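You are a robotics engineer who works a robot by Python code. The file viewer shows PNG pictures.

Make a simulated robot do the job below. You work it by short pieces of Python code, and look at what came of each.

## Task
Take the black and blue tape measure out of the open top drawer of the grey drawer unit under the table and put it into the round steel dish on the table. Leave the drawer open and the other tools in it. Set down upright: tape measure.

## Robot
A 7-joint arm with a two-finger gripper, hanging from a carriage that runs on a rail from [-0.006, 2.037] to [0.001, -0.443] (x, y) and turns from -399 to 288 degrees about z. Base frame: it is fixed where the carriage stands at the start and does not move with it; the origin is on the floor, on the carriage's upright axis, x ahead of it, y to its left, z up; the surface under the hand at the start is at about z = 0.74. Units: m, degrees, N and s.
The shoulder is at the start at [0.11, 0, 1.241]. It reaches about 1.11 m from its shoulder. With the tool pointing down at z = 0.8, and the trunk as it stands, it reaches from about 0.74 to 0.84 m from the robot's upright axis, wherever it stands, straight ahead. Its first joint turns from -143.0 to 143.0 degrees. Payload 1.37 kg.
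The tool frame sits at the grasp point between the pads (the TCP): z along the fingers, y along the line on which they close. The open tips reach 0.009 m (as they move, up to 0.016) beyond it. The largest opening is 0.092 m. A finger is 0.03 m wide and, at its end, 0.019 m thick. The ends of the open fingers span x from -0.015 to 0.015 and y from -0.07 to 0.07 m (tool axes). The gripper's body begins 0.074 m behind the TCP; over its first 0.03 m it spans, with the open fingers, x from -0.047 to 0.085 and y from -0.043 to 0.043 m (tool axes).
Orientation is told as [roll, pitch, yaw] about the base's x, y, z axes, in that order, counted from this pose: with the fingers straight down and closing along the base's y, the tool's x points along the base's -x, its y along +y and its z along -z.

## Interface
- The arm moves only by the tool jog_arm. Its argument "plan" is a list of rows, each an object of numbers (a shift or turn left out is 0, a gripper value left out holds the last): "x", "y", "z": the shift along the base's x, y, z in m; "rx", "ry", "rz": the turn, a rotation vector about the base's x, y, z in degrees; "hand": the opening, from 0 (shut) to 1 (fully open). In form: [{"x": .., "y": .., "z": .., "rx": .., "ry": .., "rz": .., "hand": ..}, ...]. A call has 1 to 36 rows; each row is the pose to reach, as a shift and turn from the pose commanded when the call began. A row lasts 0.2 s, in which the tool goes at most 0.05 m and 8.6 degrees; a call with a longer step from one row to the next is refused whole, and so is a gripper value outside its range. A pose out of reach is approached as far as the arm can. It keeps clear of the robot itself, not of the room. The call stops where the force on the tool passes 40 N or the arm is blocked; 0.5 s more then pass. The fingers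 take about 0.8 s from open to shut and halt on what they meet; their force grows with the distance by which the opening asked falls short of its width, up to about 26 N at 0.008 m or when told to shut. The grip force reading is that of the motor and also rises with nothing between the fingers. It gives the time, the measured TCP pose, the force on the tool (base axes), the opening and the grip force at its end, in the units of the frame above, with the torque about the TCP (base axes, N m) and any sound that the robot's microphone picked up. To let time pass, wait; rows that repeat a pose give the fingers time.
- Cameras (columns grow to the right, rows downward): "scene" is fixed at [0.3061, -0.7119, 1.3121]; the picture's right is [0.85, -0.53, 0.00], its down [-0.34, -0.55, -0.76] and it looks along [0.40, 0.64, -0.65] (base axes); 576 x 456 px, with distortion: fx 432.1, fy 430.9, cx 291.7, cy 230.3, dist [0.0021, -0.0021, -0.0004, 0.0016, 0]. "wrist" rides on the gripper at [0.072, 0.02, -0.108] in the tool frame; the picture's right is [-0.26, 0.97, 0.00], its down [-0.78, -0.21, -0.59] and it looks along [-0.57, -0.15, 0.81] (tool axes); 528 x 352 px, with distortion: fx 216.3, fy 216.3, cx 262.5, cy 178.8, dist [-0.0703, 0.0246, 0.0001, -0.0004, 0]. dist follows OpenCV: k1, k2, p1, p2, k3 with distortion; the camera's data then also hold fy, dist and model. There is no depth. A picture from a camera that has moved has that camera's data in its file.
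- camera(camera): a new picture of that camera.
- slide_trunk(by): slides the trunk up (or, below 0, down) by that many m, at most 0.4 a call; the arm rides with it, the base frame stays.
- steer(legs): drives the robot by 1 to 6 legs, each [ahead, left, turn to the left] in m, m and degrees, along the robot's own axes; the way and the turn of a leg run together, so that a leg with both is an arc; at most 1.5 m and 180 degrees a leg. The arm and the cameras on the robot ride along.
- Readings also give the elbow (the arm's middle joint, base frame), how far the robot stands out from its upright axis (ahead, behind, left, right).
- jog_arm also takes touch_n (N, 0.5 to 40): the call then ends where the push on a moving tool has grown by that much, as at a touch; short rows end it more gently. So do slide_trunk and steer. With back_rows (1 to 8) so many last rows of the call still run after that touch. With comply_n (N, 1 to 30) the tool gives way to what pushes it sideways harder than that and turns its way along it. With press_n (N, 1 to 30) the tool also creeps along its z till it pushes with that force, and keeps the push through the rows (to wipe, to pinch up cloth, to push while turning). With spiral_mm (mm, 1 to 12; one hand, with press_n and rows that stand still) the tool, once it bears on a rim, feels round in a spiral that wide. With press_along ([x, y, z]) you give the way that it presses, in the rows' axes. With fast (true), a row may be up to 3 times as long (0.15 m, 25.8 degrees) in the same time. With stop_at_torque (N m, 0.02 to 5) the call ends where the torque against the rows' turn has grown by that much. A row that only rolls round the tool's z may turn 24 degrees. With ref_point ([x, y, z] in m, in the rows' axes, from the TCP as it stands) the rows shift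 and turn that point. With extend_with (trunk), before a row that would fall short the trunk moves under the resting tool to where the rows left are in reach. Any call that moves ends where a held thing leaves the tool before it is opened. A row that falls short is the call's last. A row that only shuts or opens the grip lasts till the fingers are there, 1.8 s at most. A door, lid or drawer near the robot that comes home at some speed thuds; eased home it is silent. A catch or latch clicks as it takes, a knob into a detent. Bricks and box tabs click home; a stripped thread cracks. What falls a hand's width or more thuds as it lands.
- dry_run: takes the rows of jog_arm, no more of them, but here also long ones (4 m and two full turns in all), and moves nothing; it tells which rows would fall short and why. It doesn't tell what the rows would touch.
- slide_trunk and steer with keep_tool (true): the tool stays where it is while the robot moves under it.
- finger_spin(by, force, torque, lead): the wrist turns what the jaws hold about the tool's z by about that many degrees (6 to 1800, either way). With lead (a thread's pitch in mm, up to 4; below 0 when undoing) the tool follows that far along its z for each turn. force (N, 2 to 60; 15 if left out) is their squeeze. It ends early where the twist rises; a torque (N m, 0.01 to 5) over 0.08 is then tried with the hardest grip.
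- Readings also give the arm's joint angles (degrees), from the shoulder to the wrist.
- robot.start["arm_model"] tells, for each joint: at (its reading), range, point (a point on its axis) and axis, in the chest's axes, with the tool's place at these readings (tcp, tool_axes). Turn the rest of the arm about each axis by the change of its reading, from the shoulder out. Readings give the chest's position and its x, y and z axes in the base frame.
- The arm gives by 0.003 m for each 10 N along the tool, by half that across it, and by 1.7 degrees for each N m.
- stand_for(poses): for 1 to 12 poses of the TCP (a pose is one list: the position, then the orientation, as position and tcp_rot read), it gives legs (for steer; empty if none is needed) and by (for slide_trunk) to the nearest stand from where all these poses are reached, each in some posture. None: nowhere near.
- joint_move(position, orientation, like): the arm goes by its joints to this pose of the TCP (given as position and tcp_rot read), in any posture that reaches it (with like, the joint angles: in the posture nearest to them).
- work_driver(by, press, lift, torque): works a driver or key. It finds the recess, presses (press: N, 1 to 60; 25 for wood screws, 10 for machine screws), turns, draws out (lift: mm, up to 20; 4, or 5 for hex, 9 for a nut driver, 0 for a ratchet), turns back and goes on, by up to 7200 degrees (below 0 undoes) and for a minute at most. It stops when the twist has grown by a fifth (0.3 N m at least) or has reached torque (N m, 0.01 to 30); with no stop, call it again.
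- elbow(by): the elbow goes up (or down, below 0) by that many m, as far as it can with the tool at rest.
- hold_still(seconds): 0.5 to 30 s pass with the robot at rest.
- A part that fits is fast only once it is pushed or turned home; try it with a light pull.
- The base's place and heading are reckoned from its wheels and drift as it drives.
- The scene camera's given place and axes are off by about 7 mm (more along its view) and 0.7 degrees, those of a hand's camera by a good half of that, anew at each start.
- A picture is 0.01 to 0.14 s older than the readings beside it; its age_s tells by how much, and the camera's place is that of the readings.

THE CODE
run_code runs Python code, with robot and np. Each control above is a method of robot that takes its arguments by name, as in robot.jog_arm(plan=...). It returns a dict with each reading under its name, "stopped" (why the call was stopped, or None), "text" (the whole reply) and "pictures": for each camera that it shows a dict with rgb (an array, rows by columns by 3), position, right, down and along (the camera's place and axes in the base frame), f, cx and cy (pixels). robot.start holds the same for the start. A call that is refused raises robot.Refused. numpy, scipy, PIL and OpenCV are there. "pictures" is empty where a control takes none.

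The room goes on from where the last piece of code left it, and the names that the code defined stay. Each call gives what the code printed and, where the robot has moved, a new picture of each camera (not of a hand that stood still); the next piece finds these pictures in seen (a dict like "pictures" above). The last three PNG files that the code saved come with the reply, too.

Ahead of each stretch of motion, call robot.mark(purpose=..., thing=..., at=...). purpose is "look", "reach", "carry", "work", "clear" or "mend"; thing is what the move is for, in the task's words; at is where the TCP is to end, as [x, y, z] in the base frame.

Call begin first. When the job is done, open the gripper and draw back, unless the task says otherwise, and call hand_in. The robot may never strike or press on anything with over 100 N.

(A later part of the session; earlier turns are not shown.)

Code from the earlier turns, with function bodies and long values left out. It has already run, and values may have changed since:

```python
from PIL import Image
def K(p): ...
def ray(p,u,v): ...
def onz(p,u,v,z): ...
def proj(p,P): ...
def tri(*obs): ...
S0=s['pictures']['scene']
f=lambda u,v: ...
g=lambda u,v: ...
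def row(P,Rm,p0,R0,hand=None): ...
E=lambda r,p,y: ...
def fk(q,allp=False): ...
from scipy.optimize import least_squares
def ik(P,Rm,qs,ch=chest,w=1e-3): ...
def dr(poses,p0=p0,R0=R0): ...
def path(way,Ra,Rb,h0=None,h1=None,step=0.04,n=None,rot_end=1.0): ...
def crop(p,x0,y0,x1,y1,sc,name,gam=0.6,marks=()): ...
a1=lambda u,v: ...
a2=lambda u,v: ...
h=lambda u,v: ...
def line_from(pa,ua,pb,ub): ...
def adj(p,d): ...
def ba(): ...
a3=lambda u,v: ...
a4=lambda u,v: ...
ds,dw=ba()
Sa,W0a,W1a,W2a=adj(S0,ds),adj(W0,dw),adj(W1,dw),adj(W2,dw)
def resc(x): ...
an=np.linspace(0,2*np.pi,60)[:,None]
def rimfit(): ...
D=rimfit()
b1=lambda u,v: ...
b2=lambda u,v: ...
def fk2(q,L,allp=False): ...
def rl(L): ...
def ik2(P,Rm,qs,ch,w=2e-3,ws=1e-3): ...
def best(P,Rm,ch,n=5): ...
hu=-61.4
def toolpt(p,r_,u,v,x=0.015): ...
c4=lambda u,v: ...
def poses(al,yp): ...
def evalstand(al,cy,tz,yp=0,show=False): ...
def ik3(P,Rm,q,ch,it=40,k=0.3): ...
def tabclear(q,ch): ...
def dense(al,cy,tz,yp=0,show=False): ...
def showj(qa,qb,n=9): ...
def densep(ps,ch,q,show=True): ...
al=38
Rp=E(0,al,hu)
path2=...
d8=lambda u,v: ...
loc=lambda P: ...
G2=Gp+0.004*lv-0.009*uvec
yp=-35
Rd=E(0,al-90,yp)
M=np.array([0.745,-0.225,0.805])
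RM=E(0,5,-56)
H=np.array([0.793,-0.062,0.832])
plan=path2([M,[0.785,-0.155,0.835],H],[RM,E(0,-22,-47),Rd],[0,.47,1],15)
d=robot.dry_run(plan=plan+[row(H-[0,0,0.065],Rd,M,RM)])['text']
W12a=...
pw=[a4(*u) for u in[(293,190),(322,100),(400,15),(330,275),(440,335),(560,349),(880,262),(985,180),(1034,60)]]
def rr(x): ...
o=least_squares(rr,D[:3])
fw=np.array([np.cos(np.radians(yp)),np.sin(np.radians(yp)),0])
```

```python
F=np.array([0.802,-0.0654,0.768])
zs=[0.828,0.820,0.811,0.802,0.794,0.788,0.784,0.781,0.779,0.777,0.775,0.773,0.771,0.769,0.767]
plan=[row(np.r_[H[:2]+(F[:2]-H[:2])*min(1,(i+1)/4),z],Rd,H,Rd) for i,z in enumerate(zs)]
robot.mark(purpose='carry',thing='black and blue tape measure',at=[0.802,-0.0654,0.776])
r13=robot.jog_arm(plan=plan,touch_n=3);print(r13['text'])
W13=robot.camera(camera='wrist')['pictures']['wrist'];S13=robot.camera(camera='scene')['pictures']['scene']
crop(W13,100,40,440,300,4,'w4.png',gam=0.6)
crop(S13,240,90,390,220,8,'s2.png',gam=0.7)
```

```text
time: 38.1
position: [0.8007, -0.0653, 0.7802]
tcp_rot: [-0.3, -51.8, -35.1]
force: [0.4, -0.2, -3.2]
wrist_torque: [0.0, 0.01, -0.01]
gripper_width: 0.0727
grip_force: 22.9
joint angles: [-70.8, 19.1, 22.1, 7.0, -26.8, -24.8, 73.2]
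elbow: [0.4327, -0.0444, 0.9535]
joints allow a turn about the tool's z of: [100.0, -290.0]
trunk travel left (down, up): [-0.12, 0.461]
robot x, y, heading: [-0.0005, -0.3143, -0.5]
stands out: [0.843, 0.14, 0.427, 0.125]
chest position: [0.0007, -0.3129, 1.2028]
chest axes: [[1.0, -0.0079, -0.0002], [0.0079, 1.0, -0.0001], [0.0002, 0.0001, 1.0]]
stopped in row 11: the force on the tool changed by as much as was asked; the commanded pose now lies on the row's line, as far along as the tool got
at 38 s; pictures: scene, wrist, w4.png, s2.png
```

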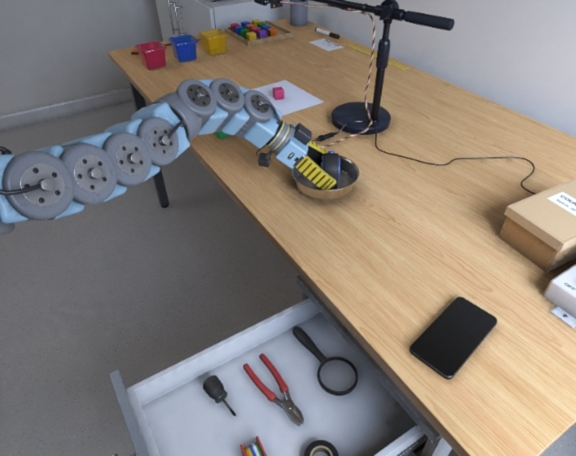

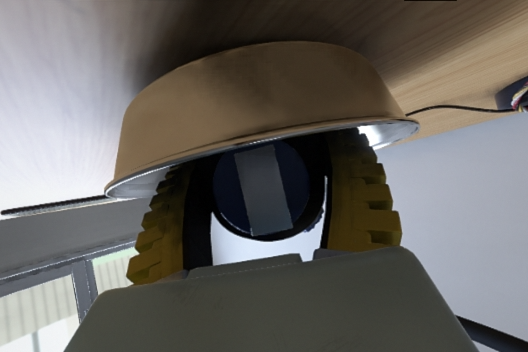

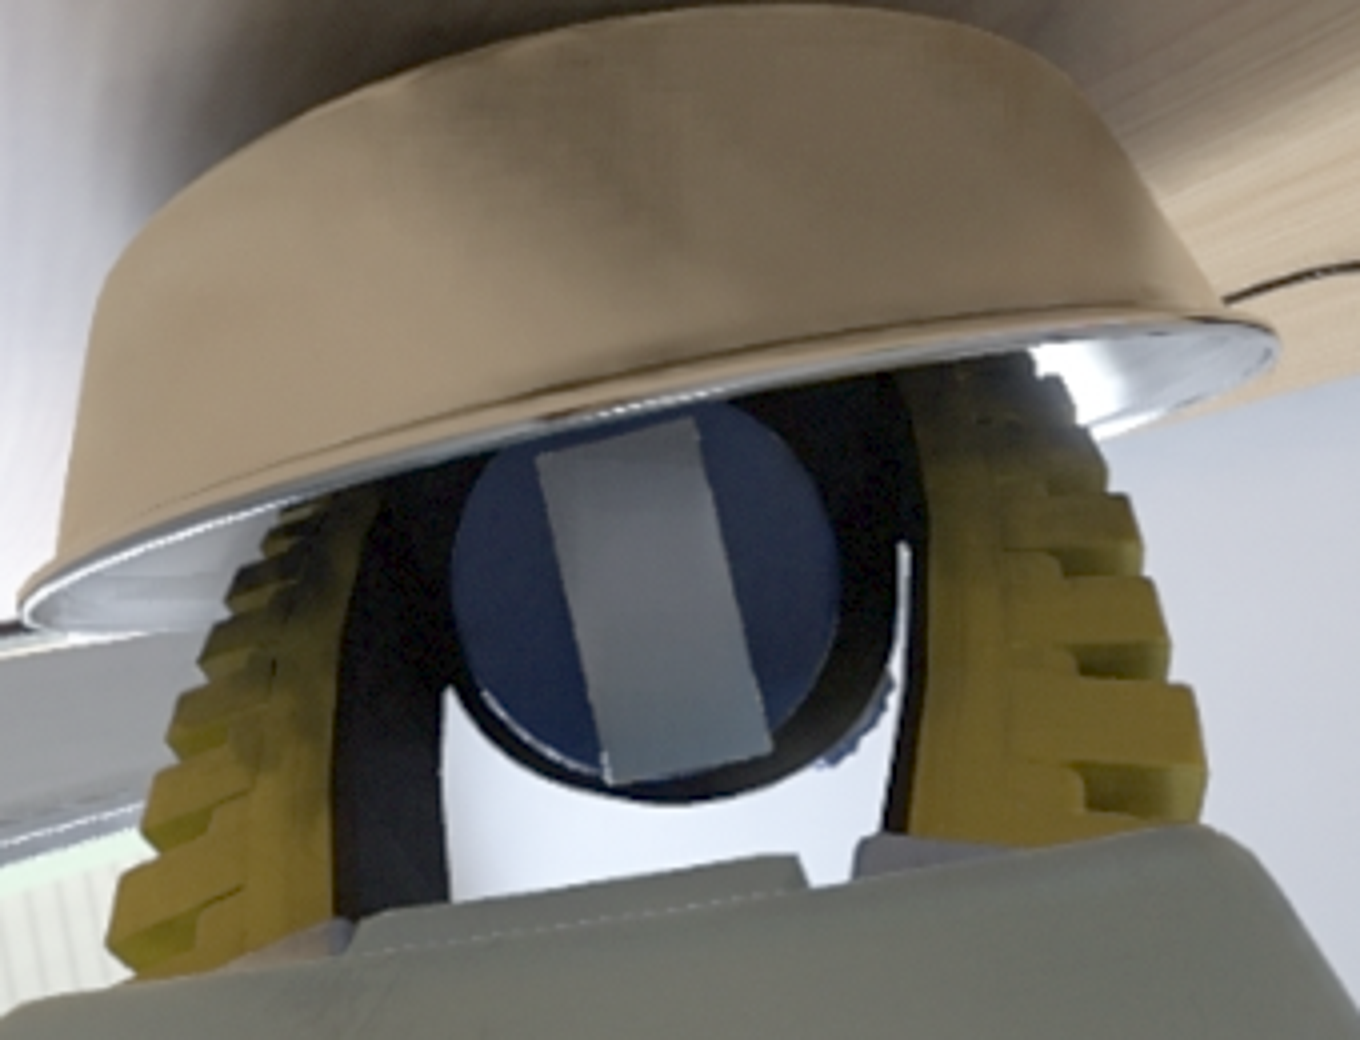

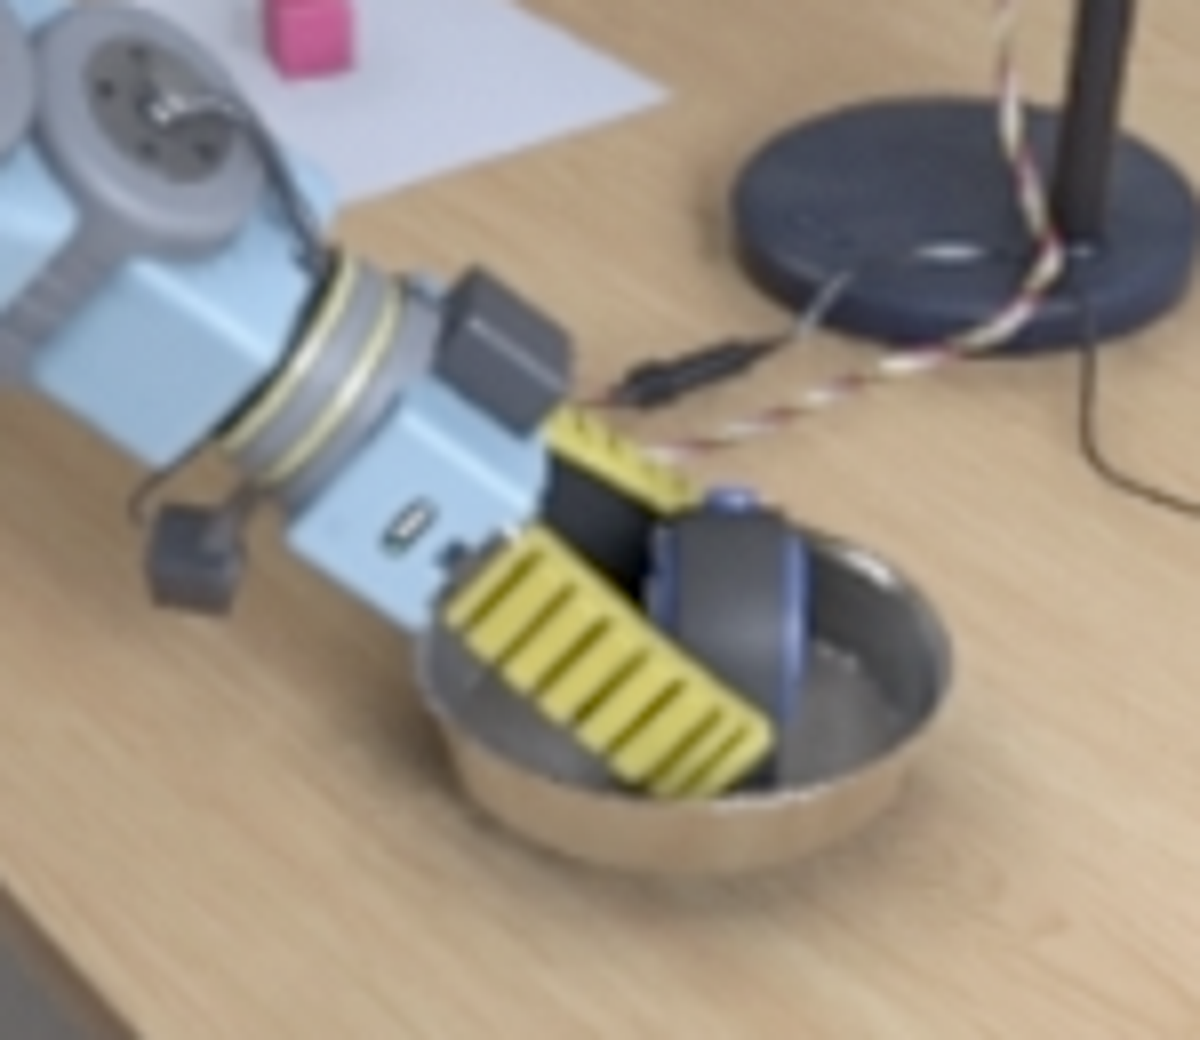

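```python
robot.mark(purpose='carry',thing='black and blue tape measure',at=[0.802,-0.0654,0.778])
r14=robot.jog_arm(plan=[{'z':-0.001},{'z':-0.002}]);print(r14['text'])
```

```text
time: 38.5
position: [0.8009, -0.0646, 0.7799]
tcp_rot: [0.2, -51.9, -35.4]
force: [0.3, 0.4, 1.9]
wrist_torque: [0.16, -0.06, 0.01]
gripper_width: 0.0727
grip_force: 23.4
joint angles: [-70.7, 19.1, 22.0, 7.0, -26.8, -24.8, 73.5]
elbow: [0.429, -0.0442, 0.9522]
joints allow a turn about the tool's z of: [100.0, -290.0]
trunk travel left (down, up): [-0.12, 0.461]
robot x, y, heading: [-0.0005, -0.3143, -0.5]
stands out: [0.844, 0.14, 0.427, 0.125]
chest position: [0.0011, -0.3128, 1.203]
chest axes: [[1.0, -0.0079, 0.0001], [0.0079, 1.0, 0.0], [-0.0001, 0.0, 1.0]]
at 39 s; pictures: scene, wrist
```

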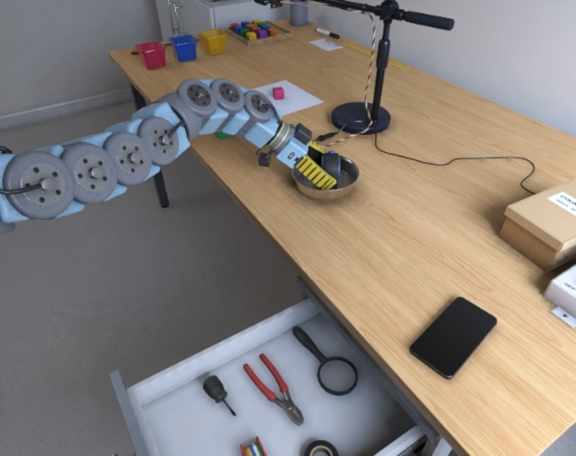

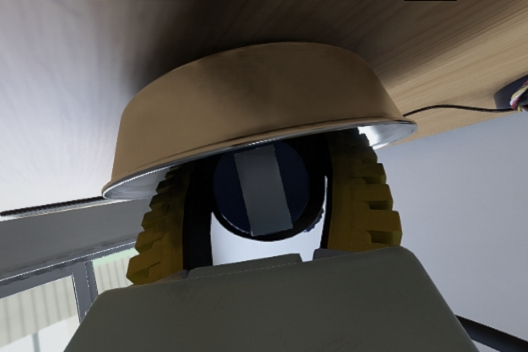

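```python
P14=np.array(r14['position']);Out=P14-0.075*fw+[0,0,0.135]
robot.mark(purpose='clear',thing='black and blue tape measure',at=Out.tolist())
r15=robot.jog_arm(plan=[{'hand':0.895}]);print(r15['text'])
W15=robot.camera(camera='wrist')['pictures']['wrist'];S15=robot.camera(camera='scene')['pictures']['scene']
crop(W15,100,40,440,300,4,'w4.png',gam=0.5)
crop(S15,240,90,390,220,8,'s2.png',gam=0.7)
plan=path([P14,P14-0.018*fw+[0,0,0.035],Out],Rd,Rd,n=11)
print(robot.dry_run(plan=plan)['text'])
```

```text
time: 39.7
position: [0.8006, -0.0646, 0.7799]
tcp_rot: [0.3, -51.9, -35.4]
force: [-0.4, 0.4, -0.8]
mean force: [0.1, 0.11, -0.38]
wrist_torque: [-0.02, -0.02, -0.02]
gripper_width: 0.0823
grip_force: 0.8
joint angles: [-70.7, 19.0, 22.0, 7.1, -26.6, -24.8, 73.4]
elbow: [0.429, -0.0442, 0.9522]
joints allow a turn about the tool's z of: [100.0, -290.0]
trunk travel left (down, up): [-0.12, 0.461]
robot x, y, heading: [-0.0005, -0.3143, -0.5]
stands out: [0.848, 0.14, 0.427, 0.125]
chest position: [0.001, -0.3128, 1.2029]
chest axes: [[1.0, -0.0079, 0.0], [0.0079, 1.0, 0.0], [0.0, 0.0, 1.0]]
every row is in reach
at 40 s; pictures: scene, wrist, w4.png, s2.png
```

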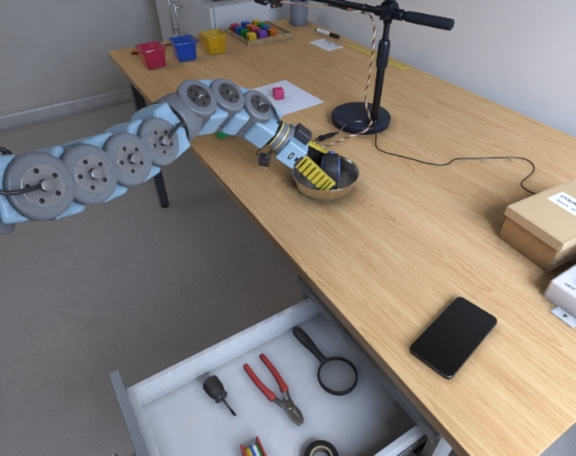

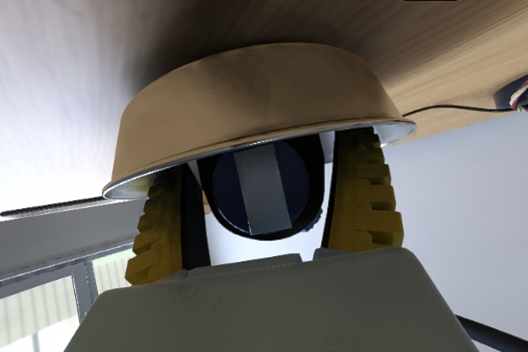

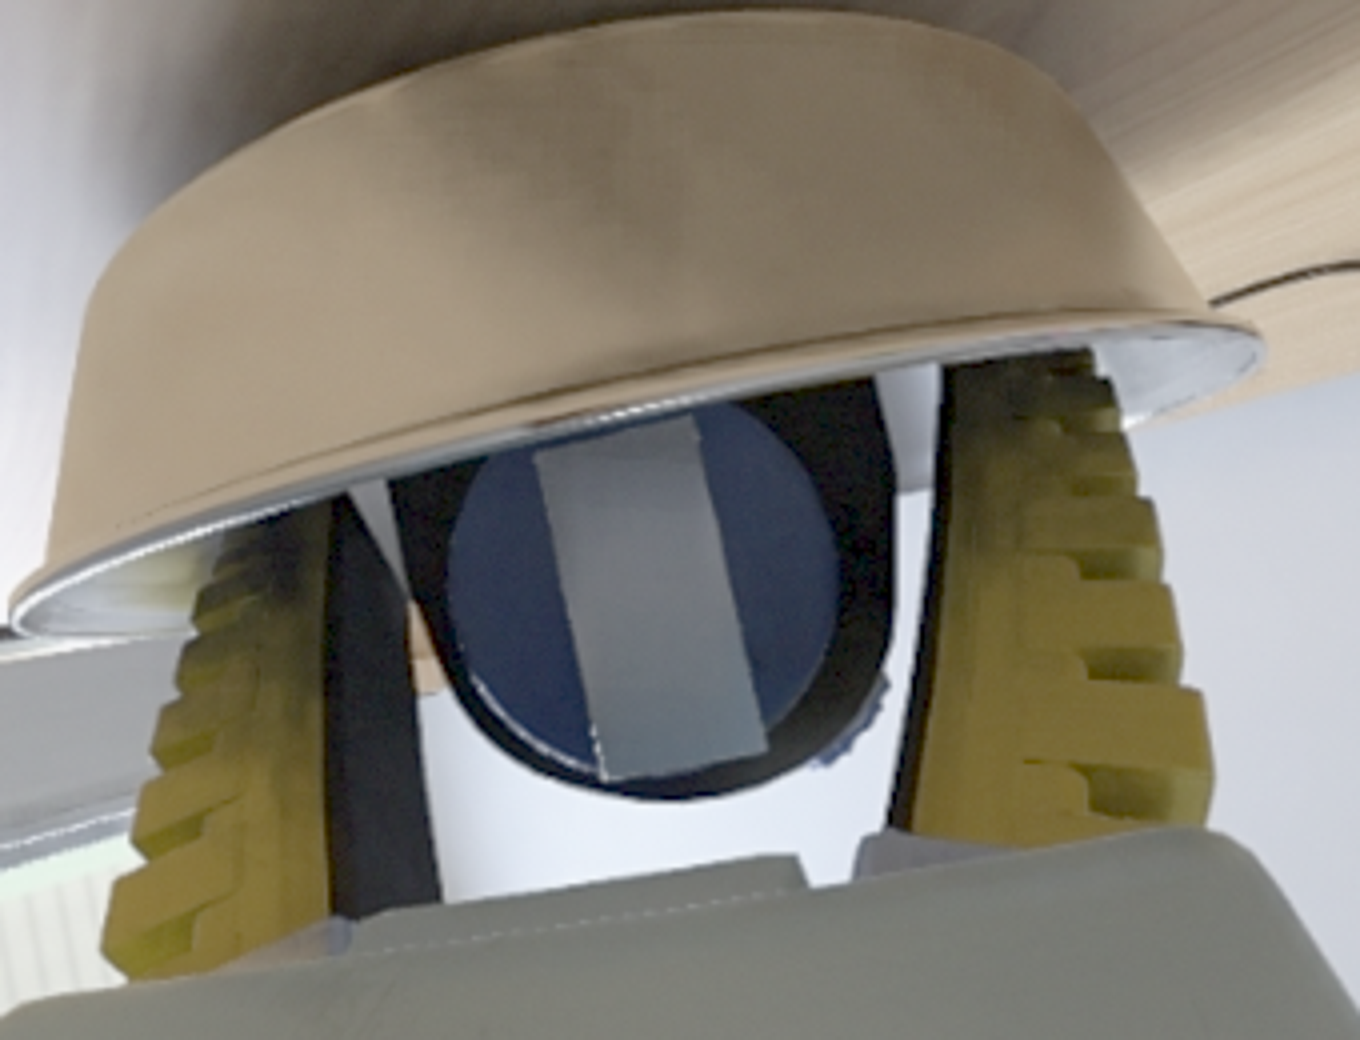

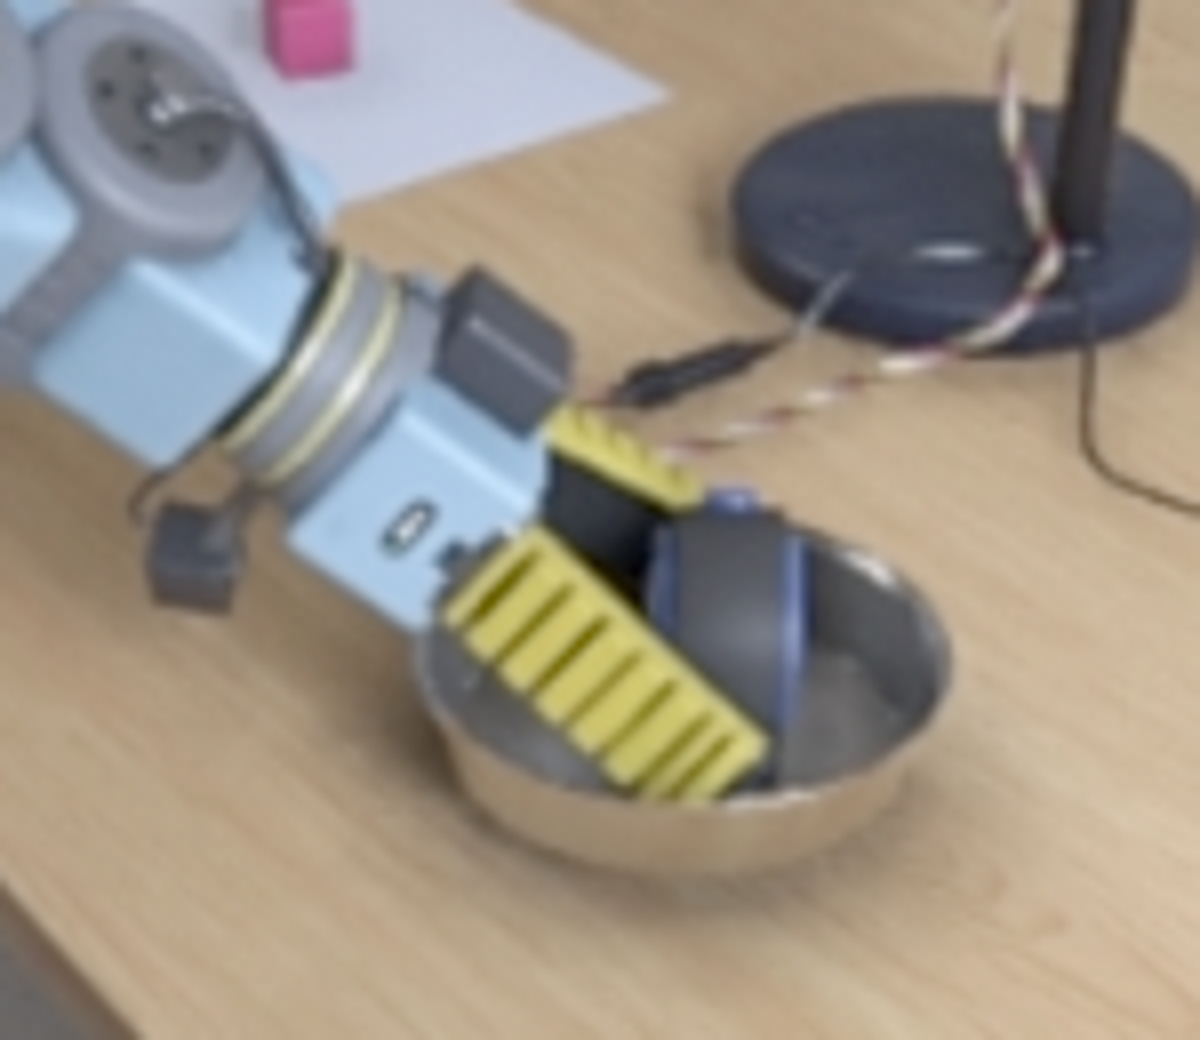

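```python
for p_ in plan:
    if p_['z']>0.05:p_['hand']=1.0
robot.mark(purpose='clear',thing='black and blue tape measure',at=Out.tolist())
r16=robot.jog_arm(plan=plan);print(r16['text'])
S16=robot.camera(camera='scene')['pictures']['scene']
crop(S16,270,125,380,215,10,'s2.png',gam=0.7)
Image.fromarray(np.hstack([S0['rgb'],S16['rgb']])).resize((1728,684),Image.LANCZOS).save('cmp.png')
```

```text
time: 42.2
position: [0.741, -0.0207, 0.9127]
tcp_rot: [-0.1, -52.2, -34.8]
force: [0.2, 0.1, 1.0]
wrist_torque: [-0.06, 0.01, -0.01]
gripper_width: 0.092
grip_force: 0.0
joint angles: [-74.3, 17.4, 23.9, 15.7, -22.8, -35.1, 62.4]
elbow: [0.4046, -0.0305, 0.9885]
joints allow a turn about the tool's z of: [110.0, -240.0]
trunk travel left (down, up): [-0.12, 0.461]
robot x, y, heading: [-0.0005, -0.3143, -0.5]
stands out: [0.789, 0.14, 0.468, 0.125]
chest position: [0.0009, -0.3127, 1.2029]
chest axes: [[1.0, -0.0079, -0.0001], [0.0079, 1.0, 0.0001], [0.0001, -0.0001, 1.0]]
at 42 s; pictures: scene, wrist, s2.png, cmp.png
```

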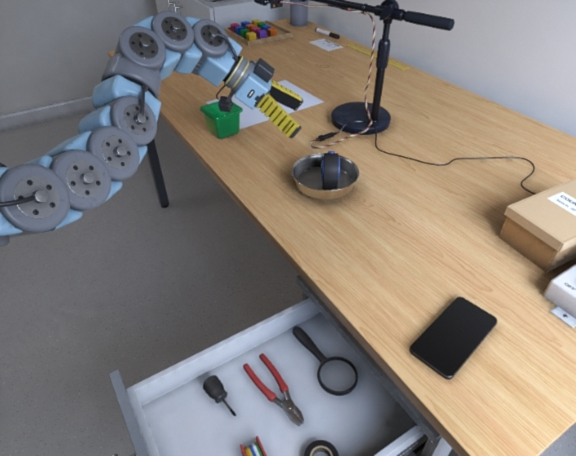

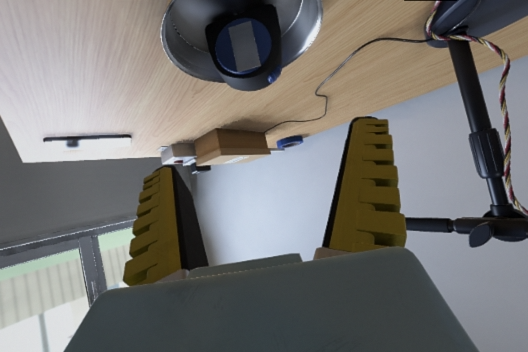

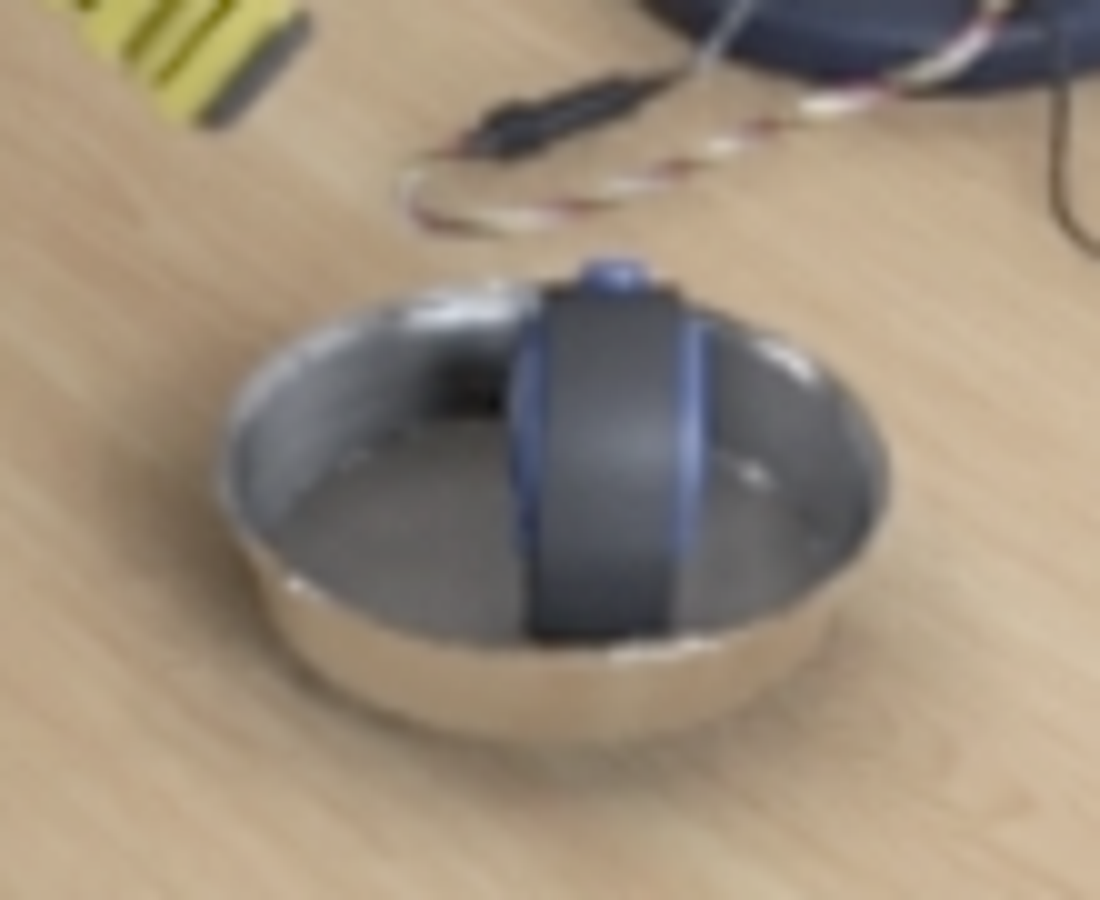

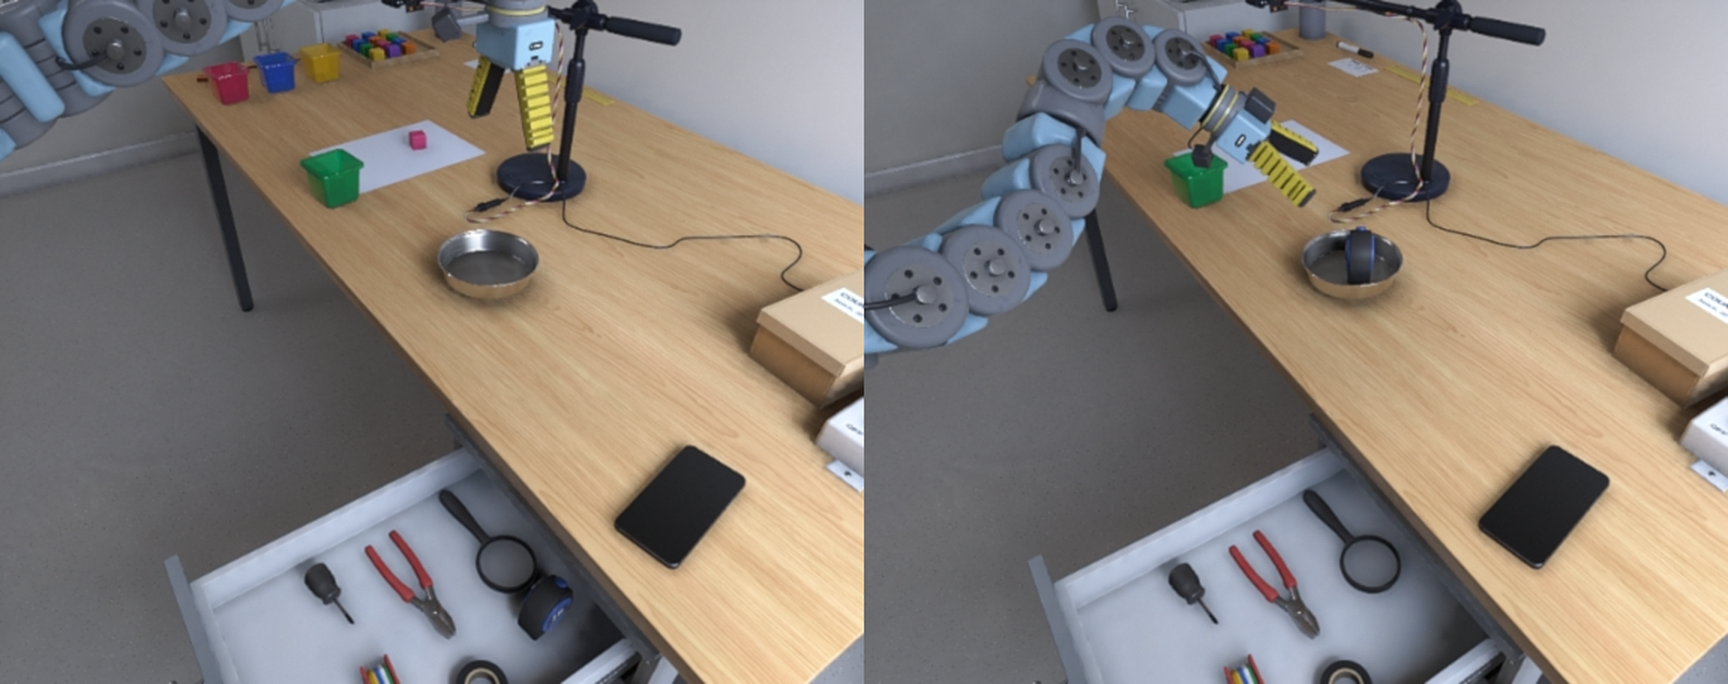

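Request:
hand_in()

```text
Handed in.
```

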